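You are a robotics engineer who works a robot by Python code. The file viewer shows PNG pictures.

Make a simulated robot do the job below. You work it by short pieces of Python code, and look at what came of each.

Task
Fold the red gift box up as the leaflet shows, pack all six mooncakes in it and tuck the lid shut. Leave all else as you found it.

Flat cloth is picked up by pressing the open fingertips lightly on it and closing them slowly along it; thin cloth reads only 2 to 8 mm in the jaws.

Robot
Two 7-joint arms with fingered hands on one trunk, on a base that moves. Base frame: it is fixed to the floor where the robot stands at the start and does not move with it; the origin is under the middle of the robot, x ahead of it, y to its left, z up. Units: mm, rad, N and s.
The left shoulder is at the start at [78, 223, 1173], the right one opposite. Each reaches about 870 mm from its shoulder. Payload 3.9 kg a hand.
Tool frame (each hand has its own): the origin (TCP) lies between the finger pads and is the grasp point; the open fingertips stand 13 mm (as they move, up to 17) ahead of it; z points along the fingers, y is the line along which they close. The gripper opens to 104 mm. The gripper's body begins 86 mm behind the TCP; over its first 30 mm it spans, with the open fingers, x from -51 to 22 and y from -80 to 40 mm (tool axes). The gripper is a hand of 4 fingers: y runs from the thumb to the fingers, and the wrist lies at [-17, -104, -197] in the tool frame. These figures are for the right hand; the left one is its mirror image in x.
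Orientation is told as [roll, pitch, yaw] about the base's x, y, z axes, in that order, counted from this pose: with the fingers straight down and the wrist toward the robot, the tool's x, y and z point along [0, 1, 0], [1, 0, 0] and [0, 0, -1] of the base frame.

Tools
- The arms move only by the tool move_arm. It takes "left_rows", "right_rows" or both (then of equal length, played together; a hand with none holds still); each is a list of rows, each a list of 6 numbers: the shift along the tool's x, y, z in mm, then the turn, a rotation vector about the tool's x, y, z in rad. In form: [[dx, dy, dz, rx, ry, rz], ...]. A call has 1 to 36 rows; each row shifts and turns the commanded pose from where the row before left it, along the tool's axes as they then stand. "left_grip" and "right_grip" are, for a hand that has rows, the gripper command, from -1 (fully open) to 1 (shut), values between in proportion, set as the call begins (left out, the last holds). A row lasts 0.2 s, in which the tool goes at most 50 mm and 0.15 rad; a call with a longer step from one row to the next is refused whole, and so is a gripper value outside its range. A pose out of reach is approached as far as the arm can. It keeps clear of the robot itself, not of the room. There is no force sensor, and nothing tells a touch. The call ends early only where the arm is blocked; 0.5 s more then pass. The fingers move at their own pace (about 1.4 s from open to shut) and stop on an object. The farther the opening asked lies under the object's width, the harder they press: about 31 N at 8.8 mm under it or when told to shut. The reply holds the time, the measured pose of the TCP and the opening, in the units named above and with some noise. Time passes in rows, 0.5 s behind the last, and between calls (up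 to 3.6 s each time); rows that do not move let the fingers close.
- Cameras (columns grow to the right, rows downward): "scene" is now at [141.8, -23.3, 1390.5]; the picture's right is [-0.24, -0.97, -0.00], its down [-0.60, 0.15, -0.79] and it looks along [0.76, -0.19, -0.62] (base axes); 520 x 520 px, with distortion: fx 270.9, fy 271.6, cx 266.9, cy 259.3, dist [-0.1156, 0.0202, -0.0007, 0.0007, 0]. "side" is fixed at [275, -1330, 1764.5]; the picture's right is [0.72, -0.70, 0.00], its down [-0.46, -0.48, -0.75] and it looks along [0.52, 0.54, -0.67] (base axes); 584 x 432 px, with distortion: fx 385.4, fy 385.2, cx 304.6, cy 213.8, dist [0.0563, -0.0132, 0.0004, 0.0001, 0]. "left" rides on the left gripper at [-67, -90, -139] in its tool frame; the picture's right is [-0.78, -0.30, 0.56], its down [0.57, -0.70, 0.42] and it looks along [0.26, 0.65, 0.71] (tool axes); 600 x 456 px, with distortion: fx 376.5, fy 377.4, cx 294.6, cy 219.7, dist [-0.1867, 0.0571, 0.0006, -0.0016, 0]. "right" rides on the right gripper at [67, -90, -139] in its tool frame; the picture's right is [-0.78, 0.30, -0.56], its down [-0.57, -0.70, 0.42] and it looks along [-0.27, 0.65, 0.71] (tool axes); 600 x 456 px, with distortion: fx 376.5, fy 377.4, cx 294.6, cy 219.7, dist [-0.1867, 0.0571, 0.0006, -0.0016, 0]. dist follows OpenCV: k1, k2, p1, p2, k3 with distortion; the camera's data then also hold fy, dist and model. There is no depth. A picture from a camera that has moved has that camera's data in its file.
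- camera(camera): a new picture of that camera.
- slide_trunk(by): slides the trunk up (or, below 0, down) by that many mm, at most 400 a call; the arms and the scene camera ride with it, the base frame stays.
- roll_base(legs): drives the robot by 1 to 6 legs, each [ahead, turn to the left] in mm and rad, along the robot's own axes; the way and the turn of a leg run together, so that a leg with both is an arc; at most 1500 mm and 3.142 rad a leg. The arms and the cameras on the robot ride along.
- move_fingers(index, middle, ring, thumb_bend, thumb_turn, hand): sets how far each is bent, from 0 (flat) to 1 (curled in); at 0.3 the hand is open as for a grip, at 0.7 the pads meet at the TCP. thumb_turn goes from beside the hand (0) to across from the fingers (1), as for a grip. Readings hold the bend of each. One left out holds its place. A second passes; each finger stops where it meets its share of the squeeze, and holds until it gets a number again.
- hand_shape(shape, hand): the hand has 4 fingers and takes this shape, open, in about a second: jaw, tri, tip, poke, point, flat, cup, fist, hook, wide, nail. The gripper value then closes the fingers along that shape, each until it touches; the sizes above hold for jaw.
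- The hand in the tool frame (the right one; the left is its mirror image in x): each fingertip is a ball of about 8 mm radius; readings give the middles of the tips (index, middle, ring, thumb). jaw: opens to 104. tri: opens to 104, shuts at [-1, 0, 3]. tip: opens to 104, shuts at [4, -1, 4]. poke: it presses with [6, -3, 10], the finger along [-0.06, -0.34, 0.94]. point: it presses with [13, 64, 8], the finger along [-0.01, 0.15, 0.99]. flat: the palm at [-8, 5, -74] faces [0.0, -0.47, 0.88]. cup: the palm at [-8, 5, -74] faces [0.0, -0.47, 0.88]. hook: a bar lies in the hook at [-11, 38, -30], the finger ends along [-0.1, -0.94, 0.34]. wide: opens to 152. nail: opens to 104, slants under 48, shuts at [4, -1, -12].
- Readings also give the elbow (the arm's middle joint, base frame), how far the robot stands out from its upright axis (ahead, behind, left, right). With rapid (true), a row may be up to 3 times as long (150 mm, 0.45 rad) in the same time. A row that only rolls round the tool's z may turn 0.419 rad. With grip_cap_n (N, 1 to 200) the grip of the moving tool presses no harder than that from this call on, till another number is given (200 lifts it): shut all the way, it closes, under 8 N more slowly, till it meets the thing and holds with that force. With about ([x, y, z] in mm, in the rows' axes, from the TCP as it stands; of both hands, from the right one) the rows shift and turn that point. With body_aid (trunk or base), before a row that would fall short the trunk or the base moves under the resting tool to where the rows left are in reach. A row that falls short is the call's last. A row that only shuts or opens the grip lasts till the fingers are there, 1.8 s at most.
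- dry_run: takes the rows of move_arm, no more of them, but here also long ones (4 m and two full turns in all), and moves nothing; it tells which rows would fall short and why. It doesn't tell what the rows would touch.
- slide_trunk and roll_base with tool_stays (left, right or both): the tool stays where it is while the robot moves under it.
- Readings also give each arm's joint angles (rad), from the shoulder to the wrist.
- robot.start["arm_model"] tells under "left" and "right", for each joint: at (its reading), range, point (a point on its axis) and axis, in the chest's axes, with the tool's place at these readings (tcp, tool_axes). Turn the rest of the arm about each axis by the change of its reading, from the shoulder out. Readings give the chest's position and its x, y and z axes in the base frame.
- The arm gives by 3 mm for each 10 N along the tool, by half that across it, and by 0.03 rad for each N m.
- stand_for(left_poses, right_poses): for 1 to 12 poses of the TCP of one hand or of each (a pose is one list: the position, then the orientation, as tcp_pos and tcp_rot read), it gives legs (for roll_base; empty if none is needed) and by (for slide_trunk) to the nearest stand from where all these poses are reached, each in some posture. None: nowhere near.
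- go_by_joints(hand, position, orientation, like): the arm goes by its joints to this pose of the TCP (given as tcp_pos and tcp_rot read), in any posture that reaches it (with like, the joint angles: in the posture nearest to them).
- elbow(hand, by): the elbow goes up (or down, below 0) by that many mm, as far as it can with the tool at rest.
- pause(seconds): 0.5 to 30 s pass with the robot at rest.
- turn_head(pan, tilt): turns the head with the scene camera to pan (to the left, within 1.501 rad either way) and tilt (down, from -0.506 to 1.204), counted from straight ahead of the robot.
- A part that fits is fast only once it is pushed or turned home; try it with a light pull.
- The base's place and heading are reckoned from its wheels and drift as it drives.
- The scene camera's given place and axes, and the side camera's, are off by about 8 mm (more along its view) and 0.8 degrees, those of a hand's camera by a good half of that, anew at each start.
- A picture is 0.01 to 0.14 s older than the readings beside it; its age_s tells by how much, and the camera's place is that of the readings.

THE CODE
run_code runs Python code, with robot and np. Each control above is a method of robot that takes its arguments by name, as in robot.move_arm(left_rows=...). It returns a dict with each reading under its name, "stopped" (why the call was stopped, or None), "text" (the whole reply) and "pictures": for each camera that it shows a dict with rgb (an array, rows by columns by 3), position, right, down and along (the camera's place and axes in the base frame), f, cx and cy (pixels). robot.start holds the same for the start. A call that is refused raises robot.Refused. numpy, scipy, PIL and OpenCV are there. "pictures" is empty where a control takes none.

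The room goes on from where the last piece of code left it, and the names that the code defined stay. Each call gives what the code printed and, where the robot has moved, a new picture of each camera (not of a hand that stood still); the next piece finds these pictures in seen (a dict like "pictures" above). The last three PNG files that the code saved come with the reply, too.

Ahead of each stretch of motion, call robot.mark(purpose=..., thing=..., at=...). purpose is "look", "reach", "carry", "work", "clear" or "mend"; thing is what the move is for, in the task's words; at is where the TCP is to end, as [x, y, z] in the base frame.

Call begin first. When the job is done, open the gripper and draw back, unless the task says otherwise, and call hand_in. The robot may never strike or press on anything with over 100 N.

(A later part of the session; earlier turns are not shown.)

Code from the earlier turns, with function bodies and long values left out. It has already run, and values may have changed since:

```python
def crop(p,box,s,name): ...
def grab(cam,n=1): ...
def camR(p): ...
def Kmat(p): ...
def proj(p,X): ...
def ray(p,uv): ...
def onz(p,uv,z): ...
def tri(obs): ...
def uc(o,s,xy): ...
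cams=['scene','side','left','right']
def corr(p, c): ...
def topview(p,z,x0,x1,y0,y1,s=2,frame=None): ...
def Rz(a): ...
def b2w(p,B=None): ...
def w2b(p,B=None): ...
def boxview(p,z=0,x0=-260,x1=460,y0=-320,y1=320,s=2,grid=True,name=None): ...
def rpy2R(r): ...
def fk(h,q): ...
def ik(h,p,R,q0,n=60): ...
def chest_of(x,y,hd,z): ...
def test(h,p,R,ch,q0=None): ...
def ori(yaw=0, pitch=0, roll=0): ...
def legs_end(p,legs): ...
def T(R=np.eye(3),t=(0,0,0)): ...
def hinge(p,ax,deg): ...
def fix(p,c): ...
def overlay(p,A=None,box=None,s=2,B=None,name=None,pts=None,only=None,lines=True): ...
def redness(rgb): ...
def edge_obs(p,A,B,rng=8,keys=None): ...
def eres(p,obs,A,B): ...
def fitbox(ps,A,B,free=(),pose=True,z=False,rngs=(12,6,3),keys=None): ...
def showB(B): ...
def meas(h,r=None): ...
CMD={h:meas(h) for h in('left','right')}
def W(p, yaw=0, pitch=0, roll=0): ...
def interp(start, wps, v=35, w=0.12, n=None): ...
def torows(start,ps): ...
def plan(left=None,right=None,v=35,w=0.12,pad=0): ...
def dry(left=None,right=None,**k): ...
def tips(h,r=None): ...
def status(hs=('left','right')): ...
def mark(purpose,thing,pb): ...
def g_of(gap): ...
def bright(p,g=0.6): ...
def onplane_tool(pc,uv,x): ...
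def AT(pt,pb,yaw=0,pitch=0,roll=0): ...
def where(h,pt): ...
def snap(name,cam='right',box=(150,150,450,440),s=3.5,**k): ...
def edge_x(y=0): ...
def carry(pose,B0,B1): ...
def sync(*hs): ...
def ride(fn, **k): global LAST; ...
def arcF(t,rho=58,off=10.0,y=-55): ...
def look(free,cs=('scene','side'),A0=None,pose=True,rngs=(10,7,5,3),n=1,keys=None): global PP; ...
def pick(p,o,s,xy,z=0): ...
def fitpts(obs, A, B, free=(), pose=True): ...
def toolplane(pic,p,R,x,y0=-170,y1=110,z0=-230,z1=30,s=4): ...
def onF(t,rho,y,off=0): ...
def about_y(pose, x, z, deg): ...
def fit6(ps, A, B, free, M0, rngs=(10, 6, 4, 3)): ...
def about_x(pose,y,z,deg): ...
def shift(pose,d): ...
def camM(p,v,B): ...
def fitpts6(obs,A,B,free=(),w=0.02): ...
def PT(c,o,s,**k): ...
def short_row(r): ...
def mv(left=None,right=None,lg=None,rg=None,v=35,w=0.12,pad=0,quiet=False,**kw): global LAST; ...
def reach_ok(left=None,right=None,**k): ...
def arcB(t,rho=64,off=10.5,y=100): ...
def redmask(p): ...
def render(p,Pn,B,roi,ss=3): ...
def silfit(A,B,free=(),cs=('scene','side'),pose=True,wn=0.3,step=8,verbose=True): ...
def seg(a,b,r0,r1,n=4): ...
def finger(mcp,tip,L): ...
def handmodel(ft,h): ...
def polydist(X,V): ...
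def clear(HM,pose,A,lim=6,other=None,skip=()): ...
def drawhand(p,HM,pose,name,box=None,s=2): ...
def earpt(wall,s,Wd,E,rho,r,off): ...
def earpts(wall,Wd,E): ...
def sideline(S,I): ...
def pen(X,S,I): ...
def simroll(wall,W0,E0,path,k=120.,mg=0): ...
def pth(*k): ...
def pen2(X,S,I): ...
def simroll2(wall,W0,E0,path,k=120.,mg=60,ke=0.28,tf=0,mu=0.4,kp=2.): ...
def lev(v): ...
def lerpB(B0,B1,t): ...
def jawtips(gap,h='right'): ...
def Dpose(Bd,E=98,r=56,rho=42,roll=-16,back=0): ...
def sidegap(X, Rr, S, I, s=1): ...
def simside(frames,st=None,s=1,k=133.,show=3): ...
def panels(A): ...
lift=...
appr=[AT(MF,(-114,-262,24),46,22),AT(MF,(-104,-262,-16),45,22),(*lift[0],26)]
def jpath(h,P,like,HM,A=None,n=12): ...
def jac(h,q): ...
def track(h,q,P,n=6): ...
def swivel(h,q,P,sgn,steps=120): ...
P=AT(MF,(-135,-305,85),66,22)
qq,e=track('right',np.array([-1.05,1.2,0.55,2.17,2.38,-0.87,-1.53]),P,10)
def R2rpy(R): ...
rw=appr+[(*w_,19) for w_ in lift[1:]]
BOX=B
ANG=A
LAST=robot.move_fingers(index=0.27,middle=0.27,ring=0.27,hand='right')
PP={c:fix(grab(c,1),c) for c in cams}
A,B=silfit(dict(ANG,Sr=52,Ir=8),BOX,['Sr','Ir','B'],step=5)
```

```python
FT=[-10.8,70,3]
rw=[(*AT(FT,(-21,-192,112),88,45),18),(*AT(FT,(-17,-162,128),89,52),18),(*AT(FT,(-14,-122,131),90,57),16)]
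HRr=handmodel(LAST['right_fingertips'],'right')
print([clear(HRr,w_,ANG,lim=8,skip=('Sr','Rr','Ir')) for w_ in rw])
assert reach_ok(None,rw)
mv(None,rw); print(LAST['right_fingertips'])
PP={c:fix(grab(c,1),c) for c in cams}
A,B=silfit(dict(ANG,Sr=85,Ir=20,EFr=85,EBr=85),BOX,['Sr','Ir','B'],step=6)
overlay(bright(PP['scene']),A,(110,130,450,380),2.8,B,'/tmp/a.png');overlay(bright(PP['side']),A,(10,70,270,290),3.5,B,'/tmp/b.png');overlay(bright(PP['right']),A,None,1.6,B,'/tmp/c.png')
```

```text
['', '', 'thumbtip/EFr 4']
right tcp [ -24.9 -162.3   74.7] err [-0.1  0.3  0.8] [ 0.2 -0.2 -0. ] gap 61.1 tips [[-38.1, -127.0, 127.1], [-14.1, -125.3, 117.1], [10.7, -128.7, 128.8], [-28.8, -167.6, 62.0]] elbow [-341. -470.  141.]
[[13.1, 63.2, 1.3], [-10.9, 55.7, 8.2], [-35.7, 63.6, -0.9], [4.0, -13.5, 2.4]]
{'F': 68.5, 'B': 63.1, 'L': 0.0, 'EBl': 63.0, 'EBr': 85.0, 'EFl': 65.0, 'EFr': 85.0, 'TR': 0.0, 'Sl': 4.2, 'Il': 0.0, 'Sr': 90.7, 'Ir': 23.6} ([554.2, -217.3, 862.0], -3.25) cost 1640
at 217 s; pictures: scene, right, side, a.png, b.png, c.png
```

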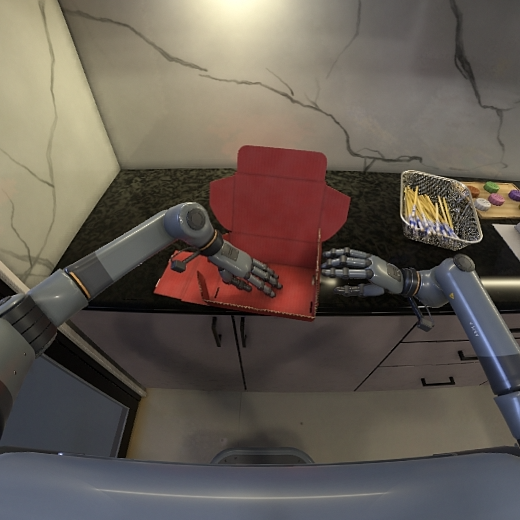

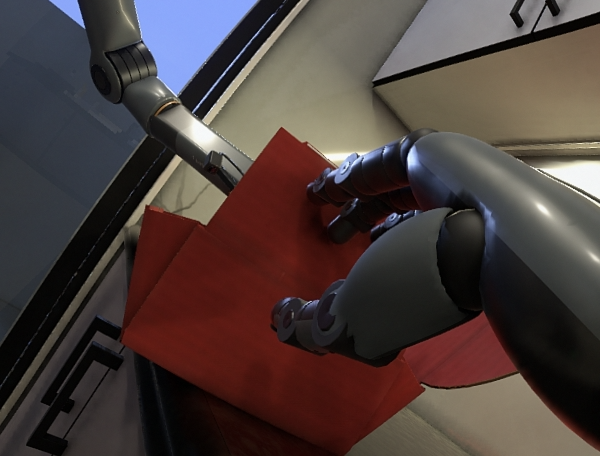

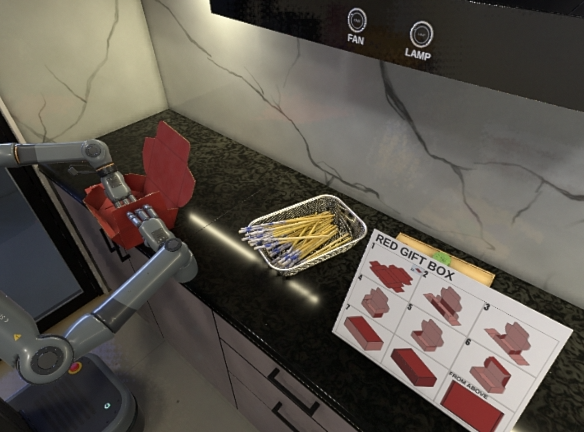

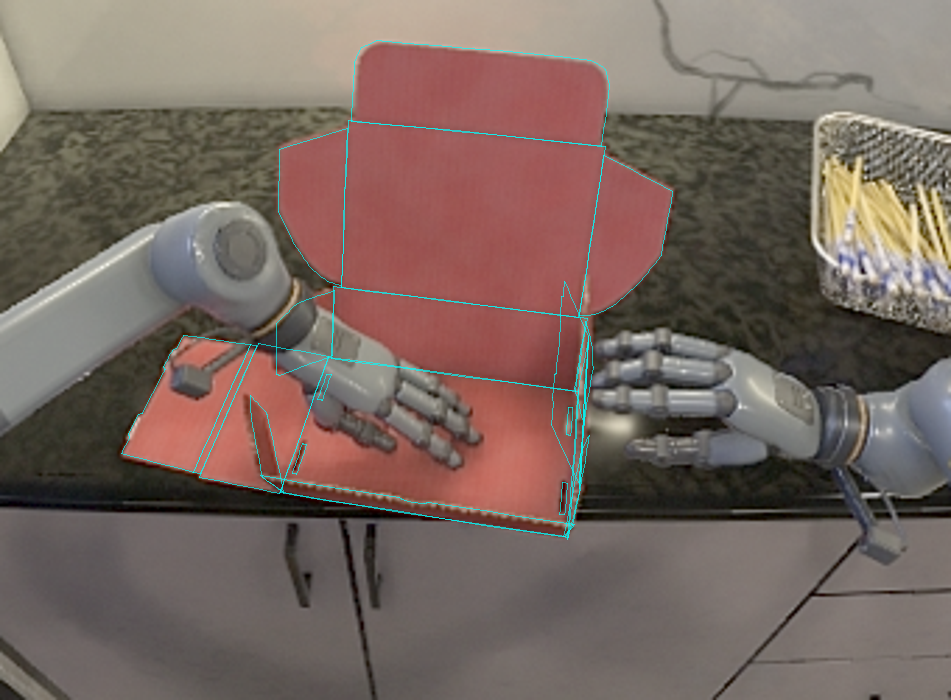

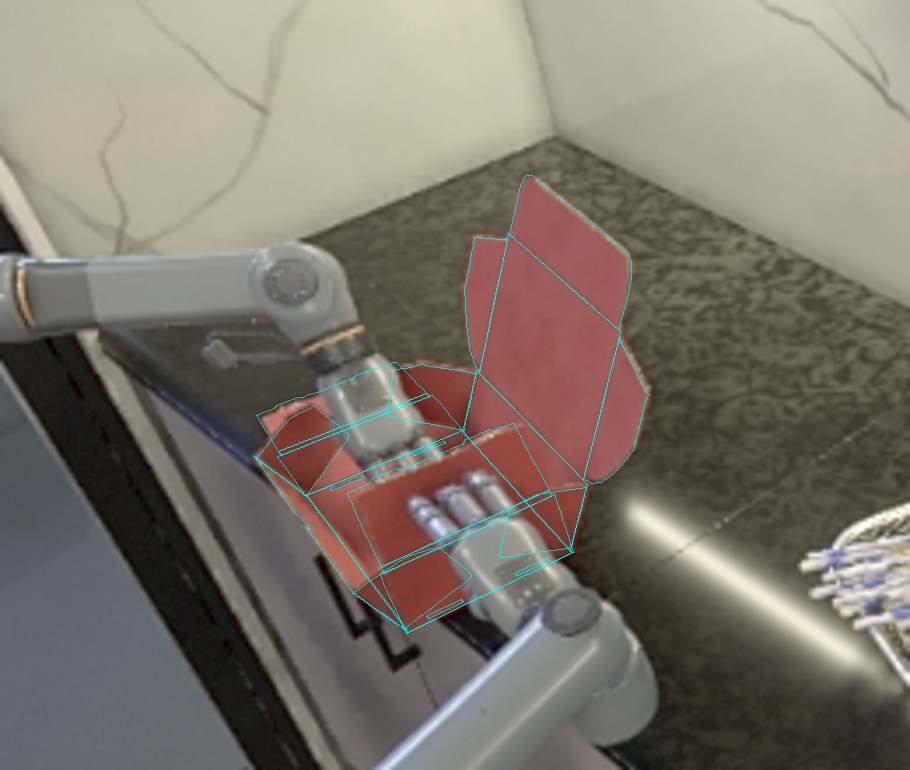

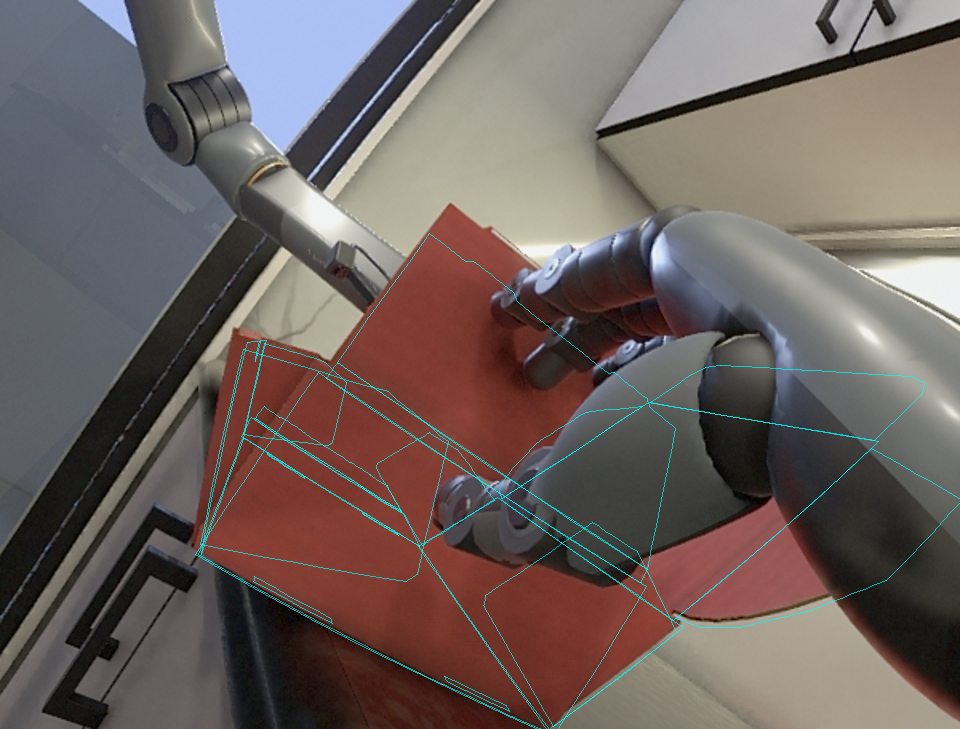

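```python
obs=PT('right',(0,0),1.6,Ir_1=(450,204),Sr_1=(318,358),Sr_0=(195,548),Sr_2=(645,567),Sr_3=(553,728),F_8=(235,328))+PT('side',(10,70),3.5,Ir_1=(353,492),Ir_10=(522,424),Sr_0=(408,633))
A2,B2=fitpts(obs,A,B,['Sr','Ir','F'])
crop(bright(PP['left']),(0,0,400,300),2.4,'/tmp/a.png'); overlay(bright(PP['right']),A2,None,1.6,B2,'/tmp/c.png')
```

```text
{'F': 65.9, 'B': 63.1, 'L': 0.0, 'EBl': 63.0, 'EBr': 85.0, 'EFl': 65.0, 'EFr': 85.0, 'TR': 0.0, 'Sl': 4.2, 'Il': 0.0, 'Sr': 91.7, 'Ir': -0.2} ([553.5, -213.4, 862.0], -3.72) res 8.8
at 217 s; pictures: a.png, c.png
```

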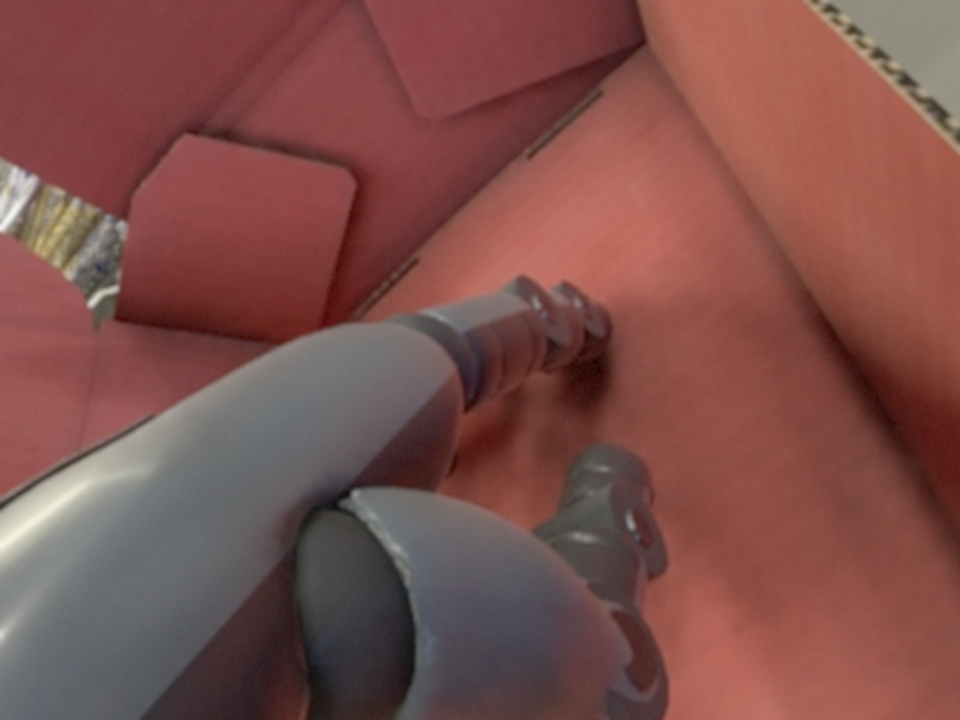

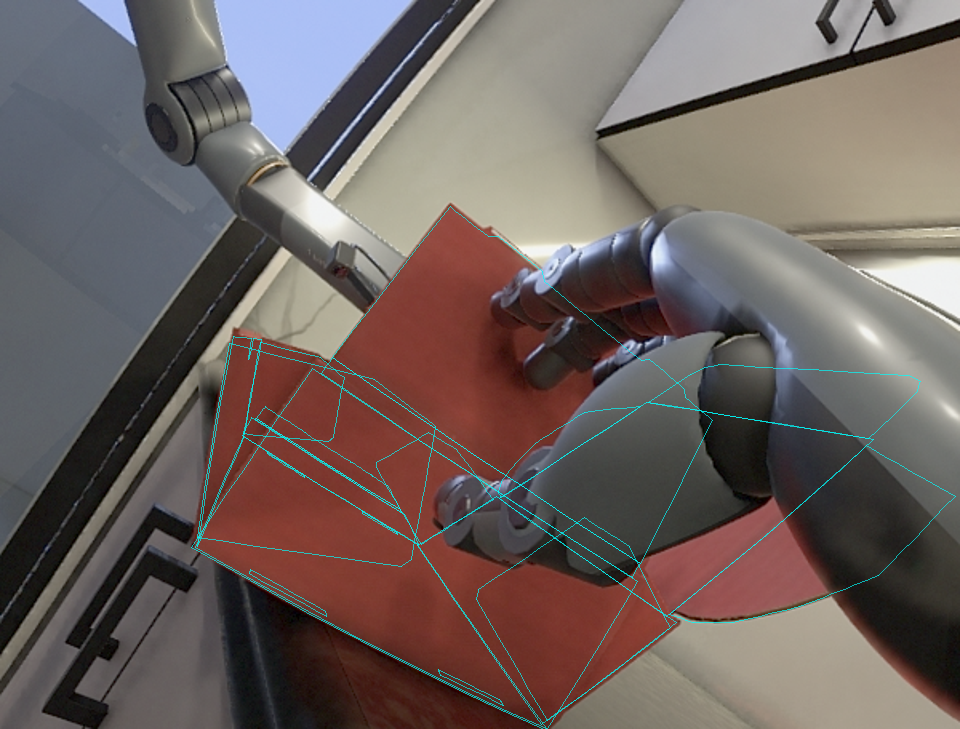

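```python
BOX=dict(c=(B['c']+B2['c'])/2,th=(B['th']+B2['th'])/2); ANG=dict(A,F=66,Sr=90,Ir=5)
IT=[13.1,63.4,0.5]; print(where('right',IT))
P=AT(IT,(-34,-146,120),90,51)
mv(None,[(*P,12)],quiet=True)
LAST=robot.move_fingers(middle=0,hand='right'); status(['right']); print(LAST['right_fingertips'],LAST['right_bend'])
PP={c:fix(grab(c,1),c) for c in cams}
overlay(bright(PP['scene']),dict(ANG,Sr=82),(230,190,400,340),5,None,'/tmp/a.png',pts=b2w(tips('right')));overlay(bright(PP['side']),dict(ANG,Sr=82),(80,150,220,280),6,None,'/tmp/b.png',pts=b2w(tips('right')));overlay(bright(PP['right']),dict(ANG,Sr=82),None,1.6,None,'/tmp/c.png')
```

```text
[ -36.7 -129.5  127.7]
right tcp [ -20.6 -185.9   70.7] err [ 0.3  0.4 -0.3] [ 0.  -0.3 -0.3] gap 60.9 tips [[-33.7, -145.1, 119.0], [-9.6, -134.0, 161.4], [15.1, -146.8, 120.9], [-24.8, -190.8, 59.2]] elbow [-343. -491.  157.]
[[13.1, 63.2, 1.3], [-11.1, 103.1, -16.6], [-35.7, 63.6, -0.9], [4.2, -12.0, 3.4]] [0.27, 0.02, 0.27, 0.67, 1.0]
at 219 s; pictures: scene, right, left, side, a.png, b.png, c.png
```

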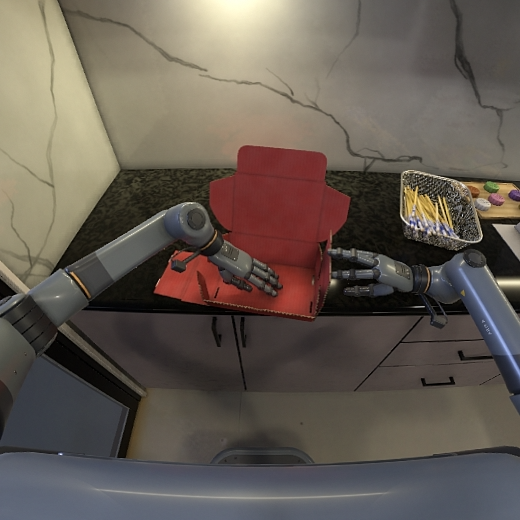

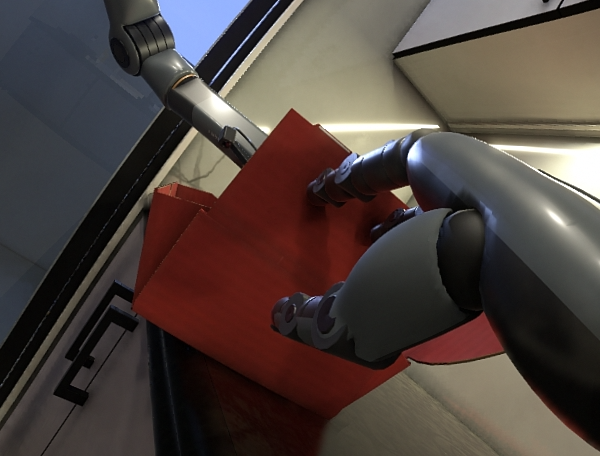

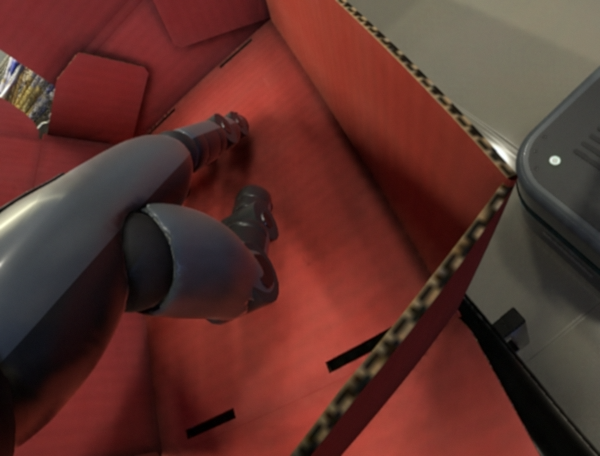

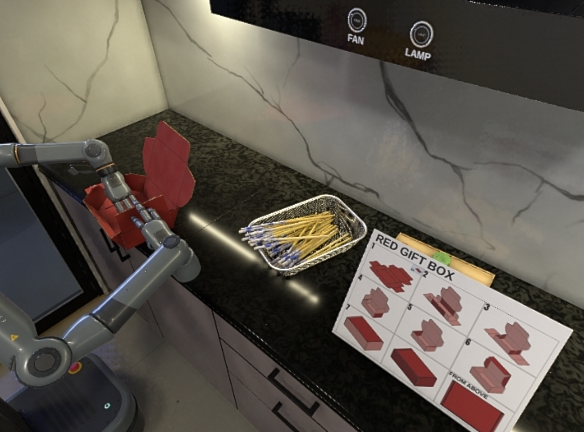

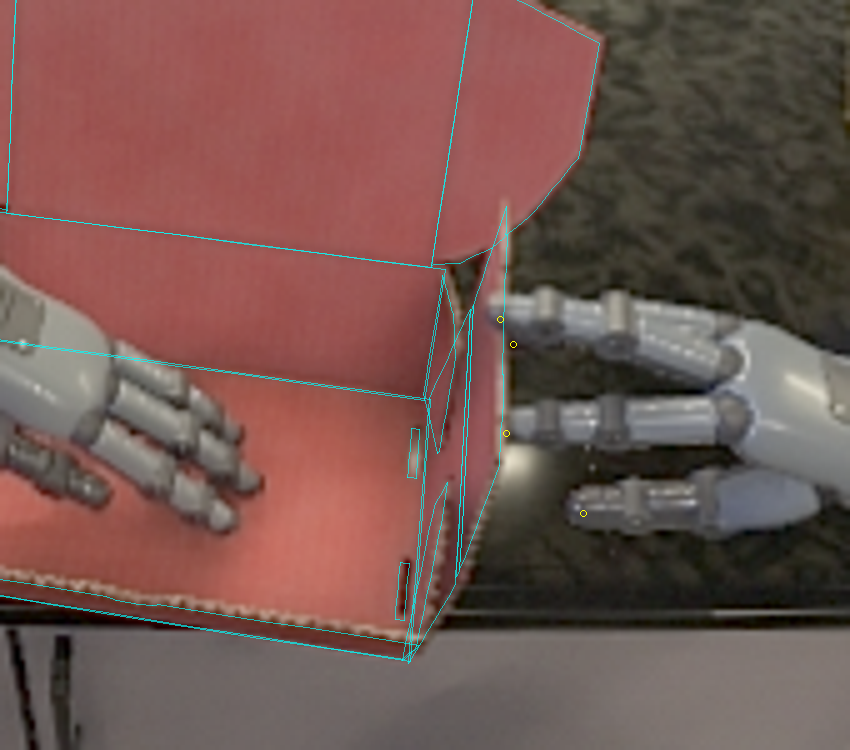

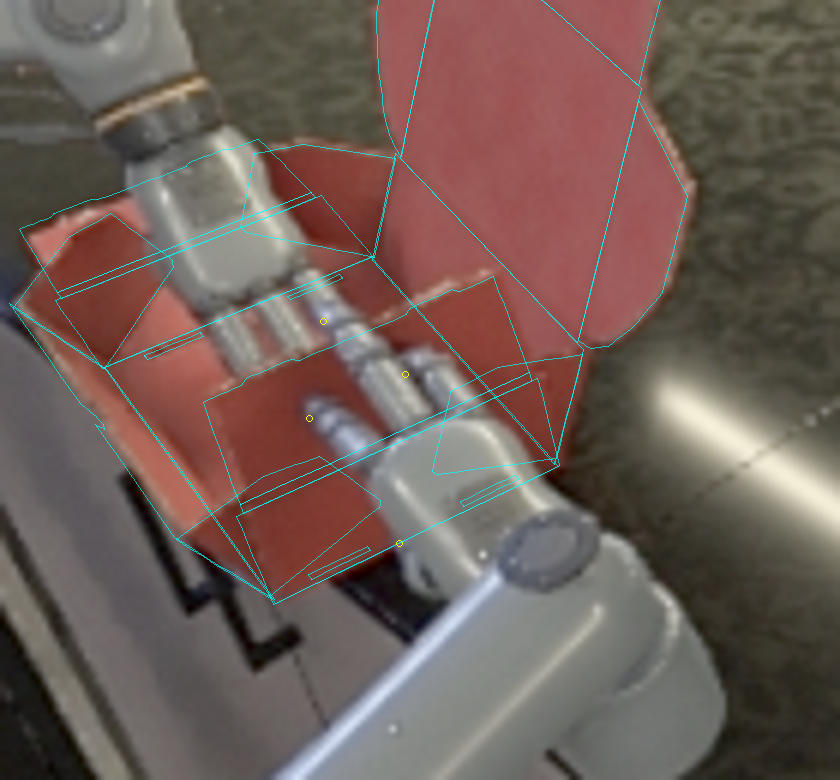

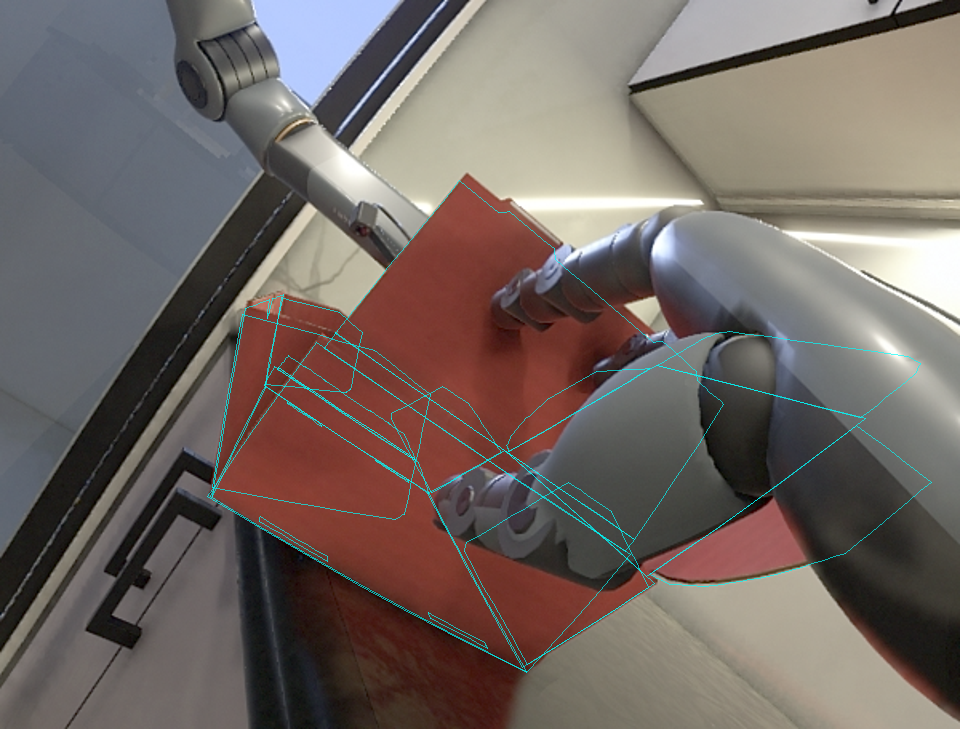

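```python
ANG=dict(ANG,Sr=82)
rw=[(*AT(IT,(-34,-146,119),90,46),8),(*AT(IT,(-34,-143,103),90,44),5)]
mv(None,rw); print(LAST['right_fingertips'],LAST['right_bend']); status(['left'])
PP={c:fix(grab(c,1),c) for c in cams}
overlay(bright(PP['scene']),ANG,(230,190,400,340),5,None,'/tmp/a.png',pts=b2w(tips('right')));overlay(bright(PP['side']),ANG,(80,150,220,280),6,None,'/tmp/b.png',pts=b2w(tips('right')));overlay(bright(PP['right']),ANG,None,1.6,None,'/tmp/c.png')
```

```text
right tcp [ -20.8 -189.3   64.1] err [ 0.1 -0.4  4.8] [ 1.1 -0.3 -0.1] gap 61.3 tips [[-34.0, -143.7, 107.9], [-10.2, -128.9, 155.7], [14.8, -145.1, 109.9], [-24.9, -195.4, 53.2]] elbow [-338. -502.  167.]
[[13.1, 63.2, 1.3], [-10.9, 107.5, -21.9], [-35.7, 63.6, -0.9], [4.2, -12.0, 3.4]] [0.26, 0.0, 0.27, 0.4, 1.0]
left tcp [-15.8  73.4  -8.1] err [ 3.3 -5.2 10.1] [-3.3 -0.9  0.2] gap 44.5 tips [[-27.5, -22.7, 7.3], [-0.3, -33.7, 5.9], [26.2, -21.0, 8.6], [-28.0, 36.0, 17.5]] elbow [-307.  328.  212.]
at 221 s; pictures: scene, right, left, side, a.png, b.png, c.png
```

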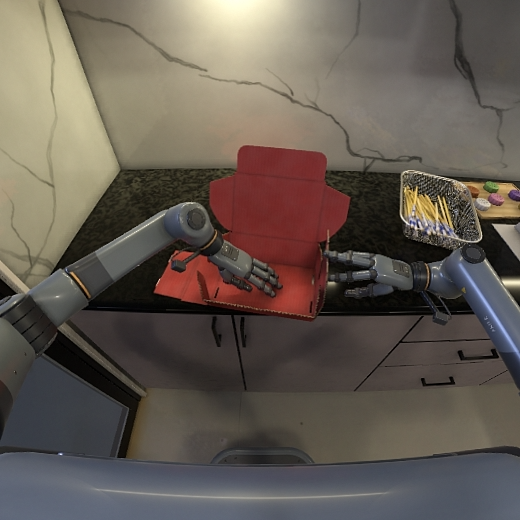

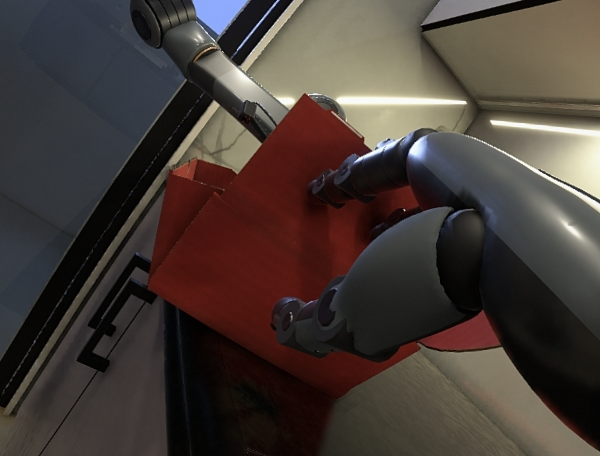

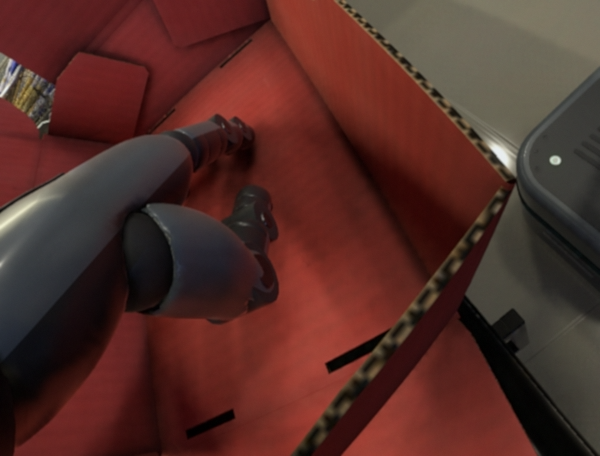

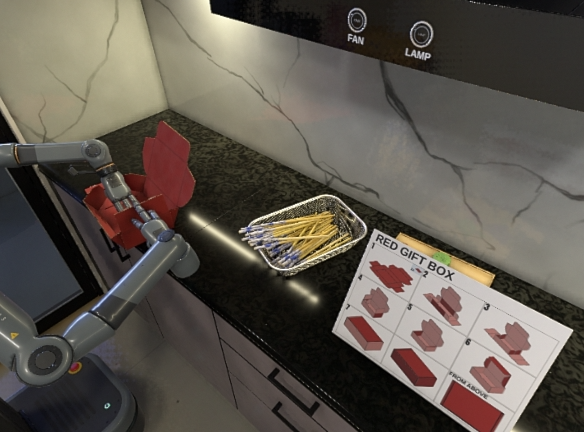

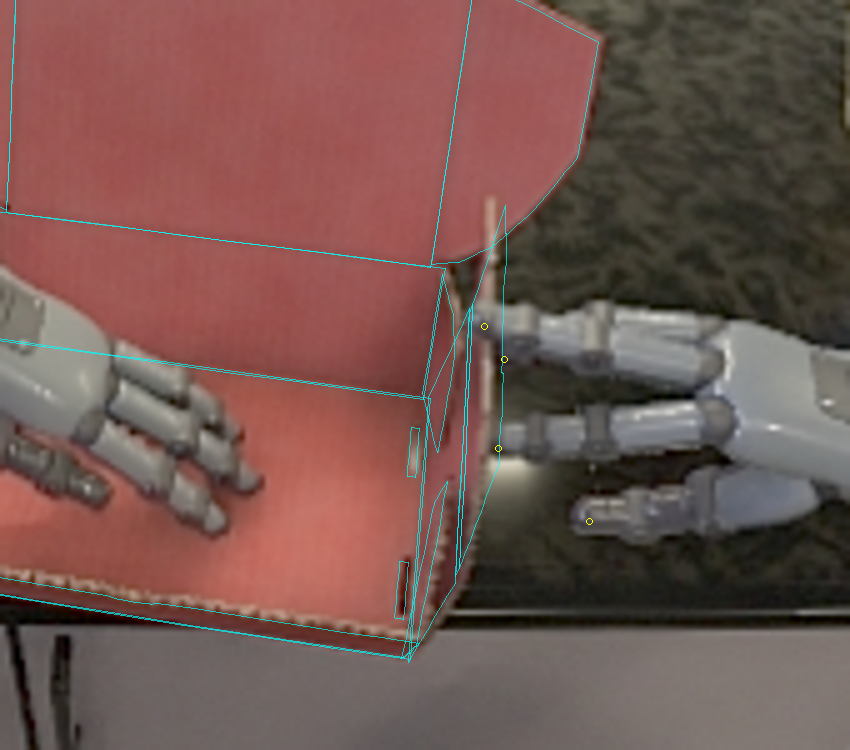

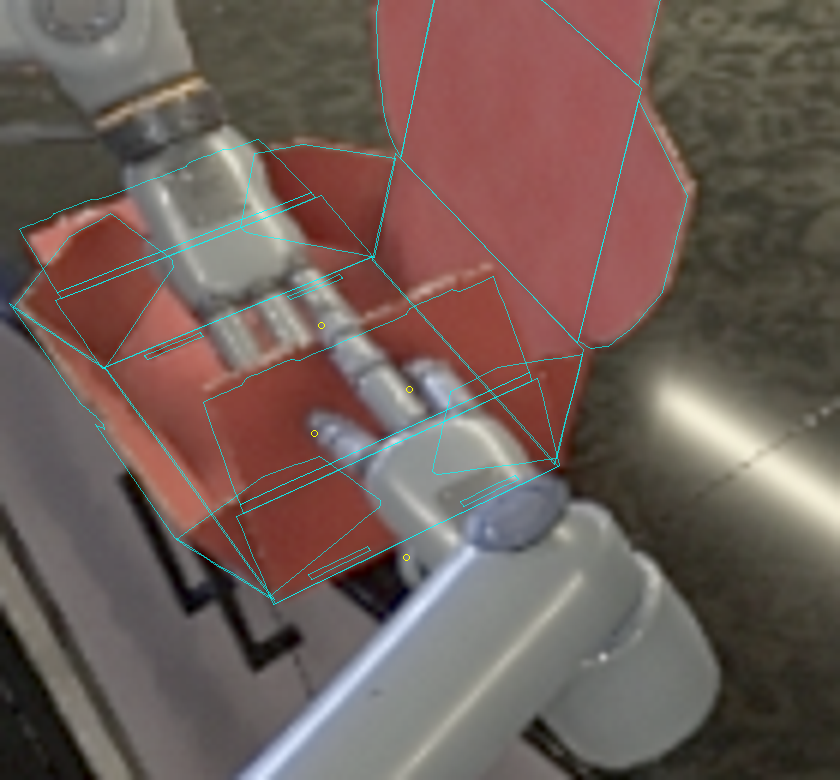

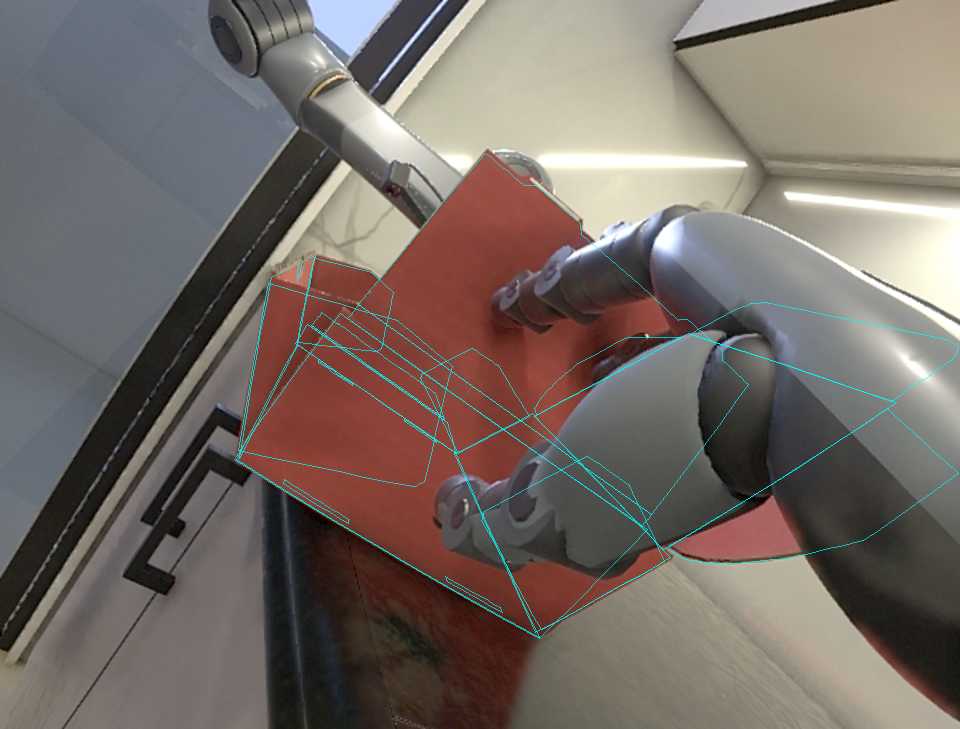

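```python
MT=[-10.9,107.5,-21.9]
mv(None,[(*AT(MT,(-10,-117,138),90,31),5)],w=0.07); print(LAST['right_fingertips'],LAST['right_bend'])
PP={c:fix(grab(c,1),c) for c in cams}
G=dict(ANG,Sr=80,Ir=20)
overlay(bright(PP['scene']),G,(230,190,400,340),5,None,'/tmp/a.png',pts=b2w(tips('right')));overlay(bright(PP['side']),G,(80,150,220,280),6,None,'/tmp/b.png',pts=b2w(tips('right')));overlay(bright(PP['right']),G,None,1.6,None,'/tmp/c.png')
```

```text
right tcp [ -22.6 -196.1   66.8] err [-1.7  1.7  2.9] [ 0.  -0.1 -0.1] gap 60.8 tips [[-35.6, -141.3, 98.3], [-11.1, -114.5, 140.0], [13.2, -142.2, 100.4], [-26.8, -204.6, 57.7]] elbow [-329. -526.  201.]
[[13.1, 63.2, 1.3], [-11.4, 107.7, -20.6], [-35.7, 63.6, -0.9], [4.2, -12.0, 3.4]] [0.27, 0.0, 0.27, 0.68, 1.0]
at 222 s; pictures: scene, right, side, a.png, b.png, c.png
```

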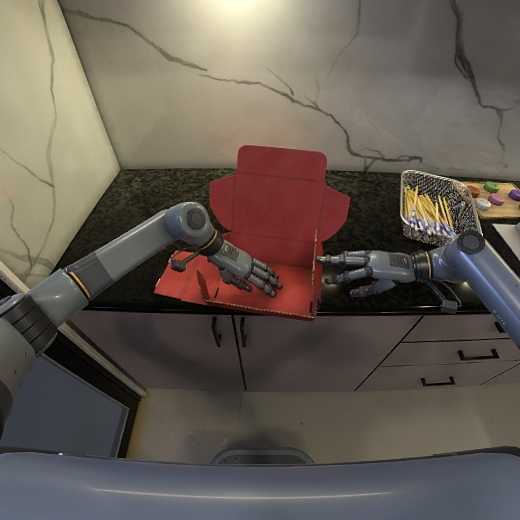

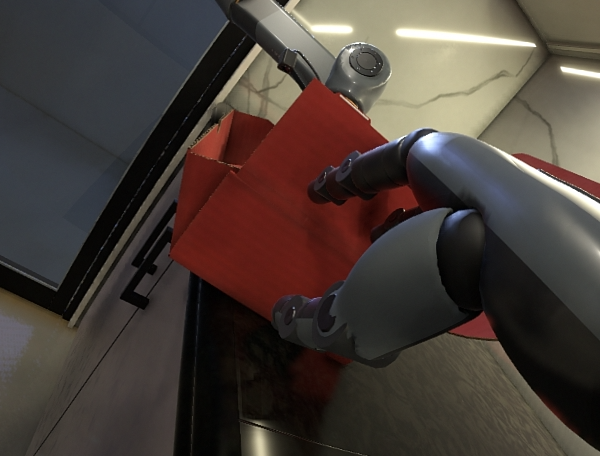

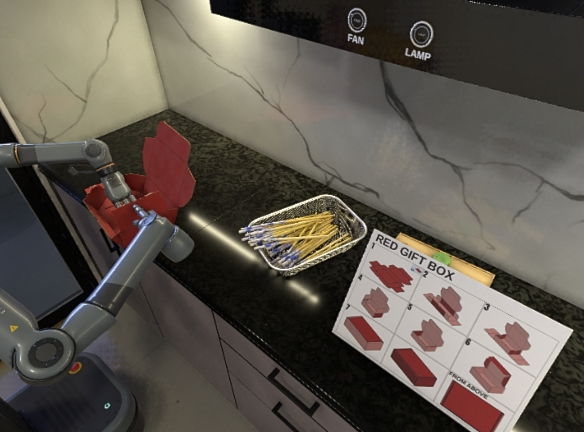

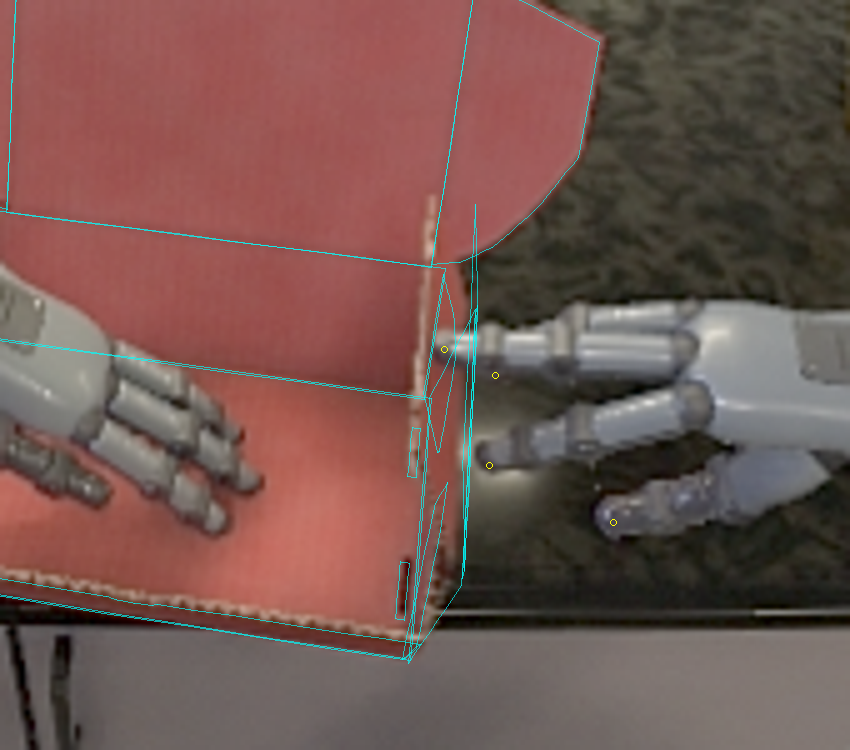

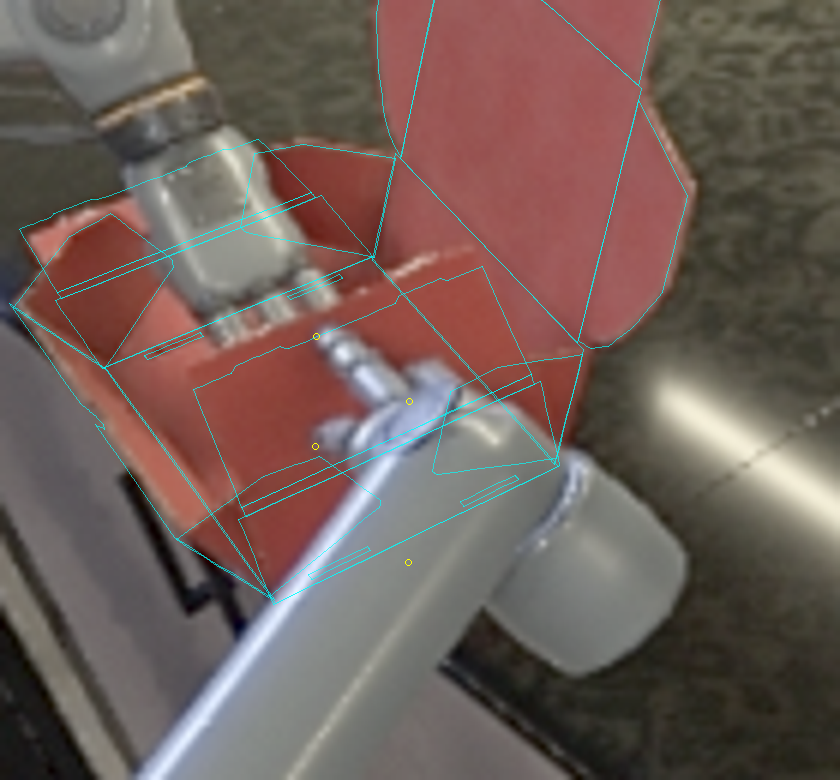

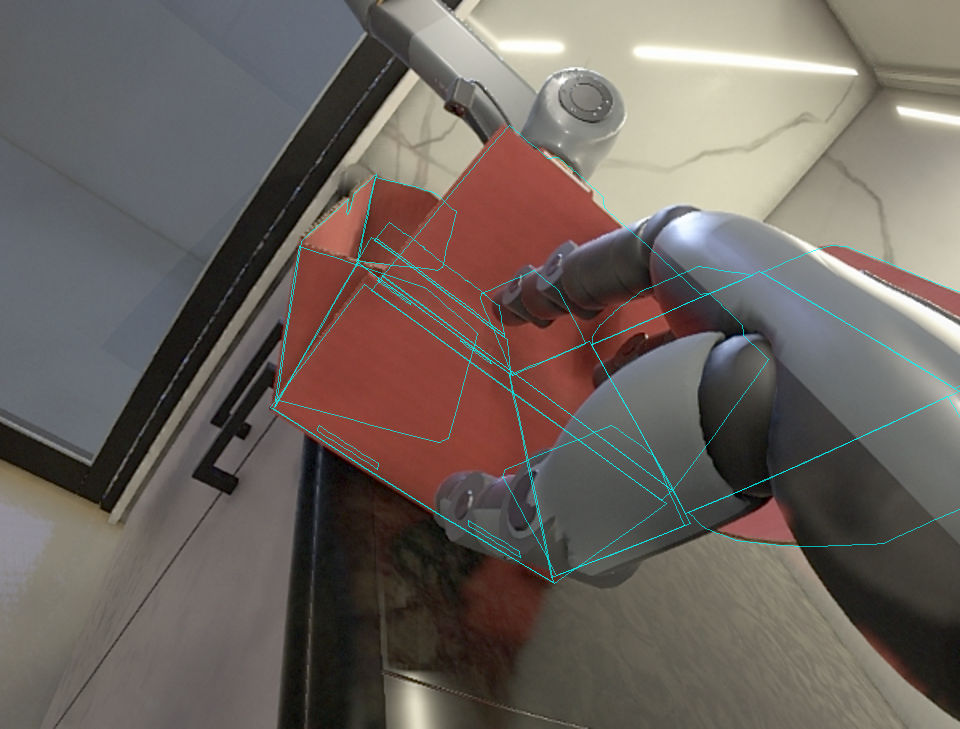

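```python
obs=PT('right',(0,0),1.6,Ir_1=(508,127),Sr_1=(370,274),Sr_0=(272,408),Sr_3=(555,578),F_8=(300,240))+PT('side',(80,150),6,Ir_1=(188,368),Ir_10=(474,245),Sr_0=(272,603))+PT('scene',(230,190),5,Ir_1=(413,480),Ir_10=(430,196),Sr_0=(412,655))
A2,B2=fitpts(obs,dict(ANG,Sr=86,Ir=20),BOX,['Sr','Ir','F'])
overlay(bright(PP['right']),A2,(130,50,450,380),3,B2,'/tmp/c.png'); overlay(bright(PP['left']),A2,(0,0,400,300),2.4,B2,'/tmp/a.png')
```

```text
{'F': 64.8, 'B': 63.1, 'L': 0.0, 'EBl': 63.0, 'EBr': 85.0, 'EFl': 65.0, 'EFr': 85.0, 'TR': 0.0, 'Sl': 4.2, 'Il': 0.0, 'Sr': 87.9, 'Ir': 16.8} ([552.5, -212.9, 862.0], -2.42) res 4.9
at 222 s; pictures: c.png, a.png
```

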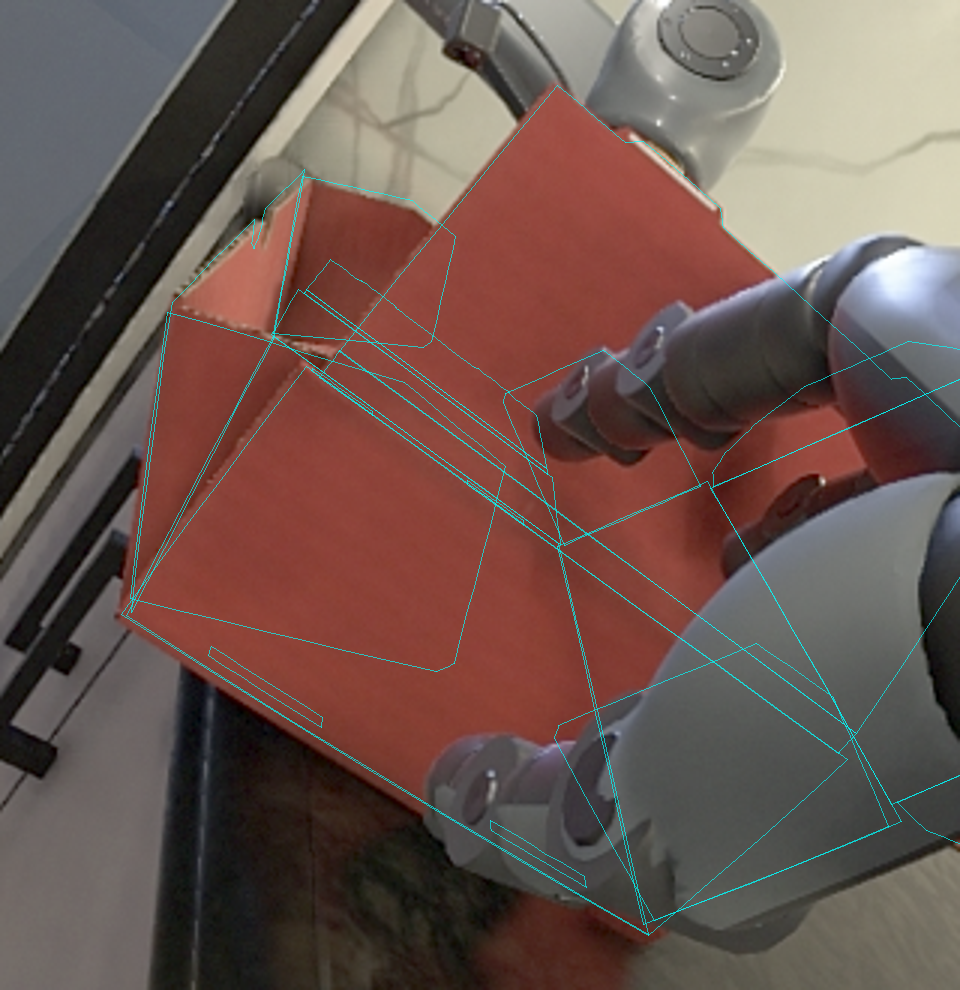

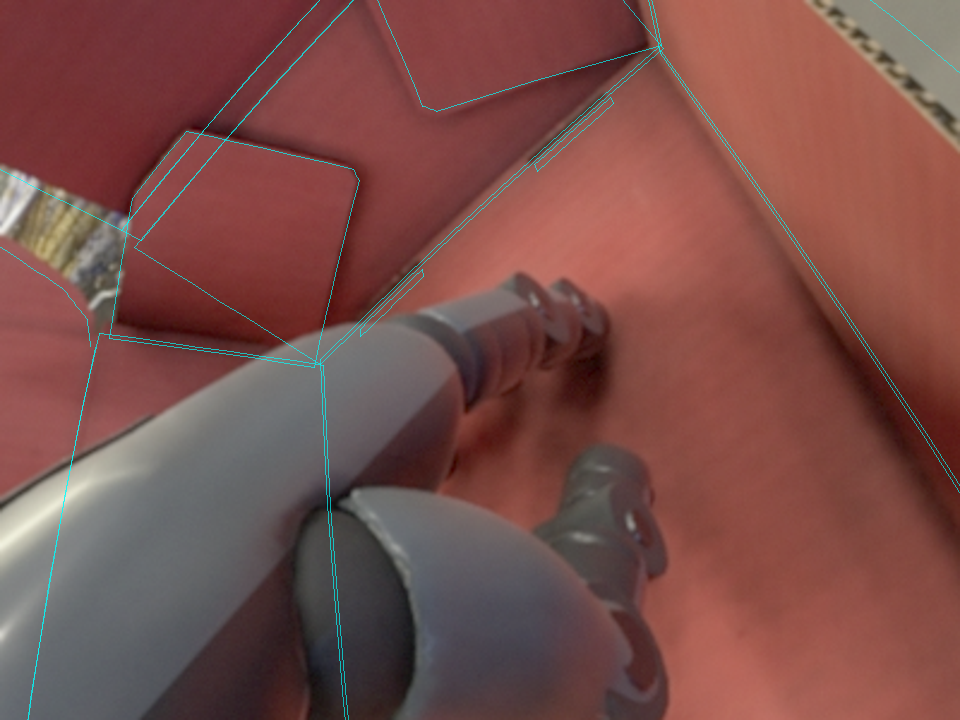

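```python
BOX=dict(c=(BOX['c']+B2['c'])/2,th=(BOX['th']+B2['th'])/2); ANG=A2
def oninner(S,I,r,off=9.5,s=-1,x=0):
    P=sideline(S,I); d=(P[3]-P[2])/70; q=P[2]+r*d+off*np.array([d[1],-d[0]]); return np.array([x,s*q[0],q[1]])
print(where('right',MT),[oninner(88,17,r).round(1) for r in(60,64,68)])
LAST=robot.move_fingers(index=0,ring=0,hand='right'); print(LAST['right_fingertips'])
rw=[(*AT(MT,oninner(S,I,62,x=-10),90,pi),7) for S,I,pi in((84,30,32),(82,44,32))]
print([oninner(S,I,62).round() for S,I in((84,30),(82,44))])
mv(None,rw); print(LAST['right_fingertips'])
PP={c:fix(grab(c,1),c) for c in cams}
G=dict(ANG,Sr=82,Ir=44)
overlay(bright(PP['scene']),G,(230,190,400,340),5,None,'/tmp/a.png',pts=b2w(tips('right')));overlay(bright(PP['left']),G,(0,0,400,300),2.4,None,'/tmp/b.png');overlay(bright(PP['right']),G,None,1.6,None,'/tmp/c.png')
```

```text
[ -11.9 -116.4  141. ] [array([   0. , -119.4,  139.2]), array([   0. , -118.4,  143.1]), array([   0. , -117.4,  147. ])]
[[16.3, 89.0, -16.3], [-10.7, 99.0, -11.7], [-38.4, 97.9, -24.0], [4.8, -8.9, 2.8]]
[array([   0., -114.,  139.]), array([   0., -104.,  134.])]
right tcp [ -21.2 -182.6   57.5] err [-0.3  0.7 -0.7] [ 0.4 -0.1 -0.2] gap 97.0 tips [[-37.2, -114.4, 132.1], [-9.9, -103.7, 125.7], [17.4, -112.9, 130.2], [-25.0, -190.6, 50.2]] elbow [-328. -514.  189.]
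[[16.2, 97.5, -26.5], [-11.1, 103.2, -15.3], [-38.4, 97.9, -24.0], [3.8, -10.7, 1.9]]
at 225 s; pictures: scene, right, side, a.png, b.png, c.png
```

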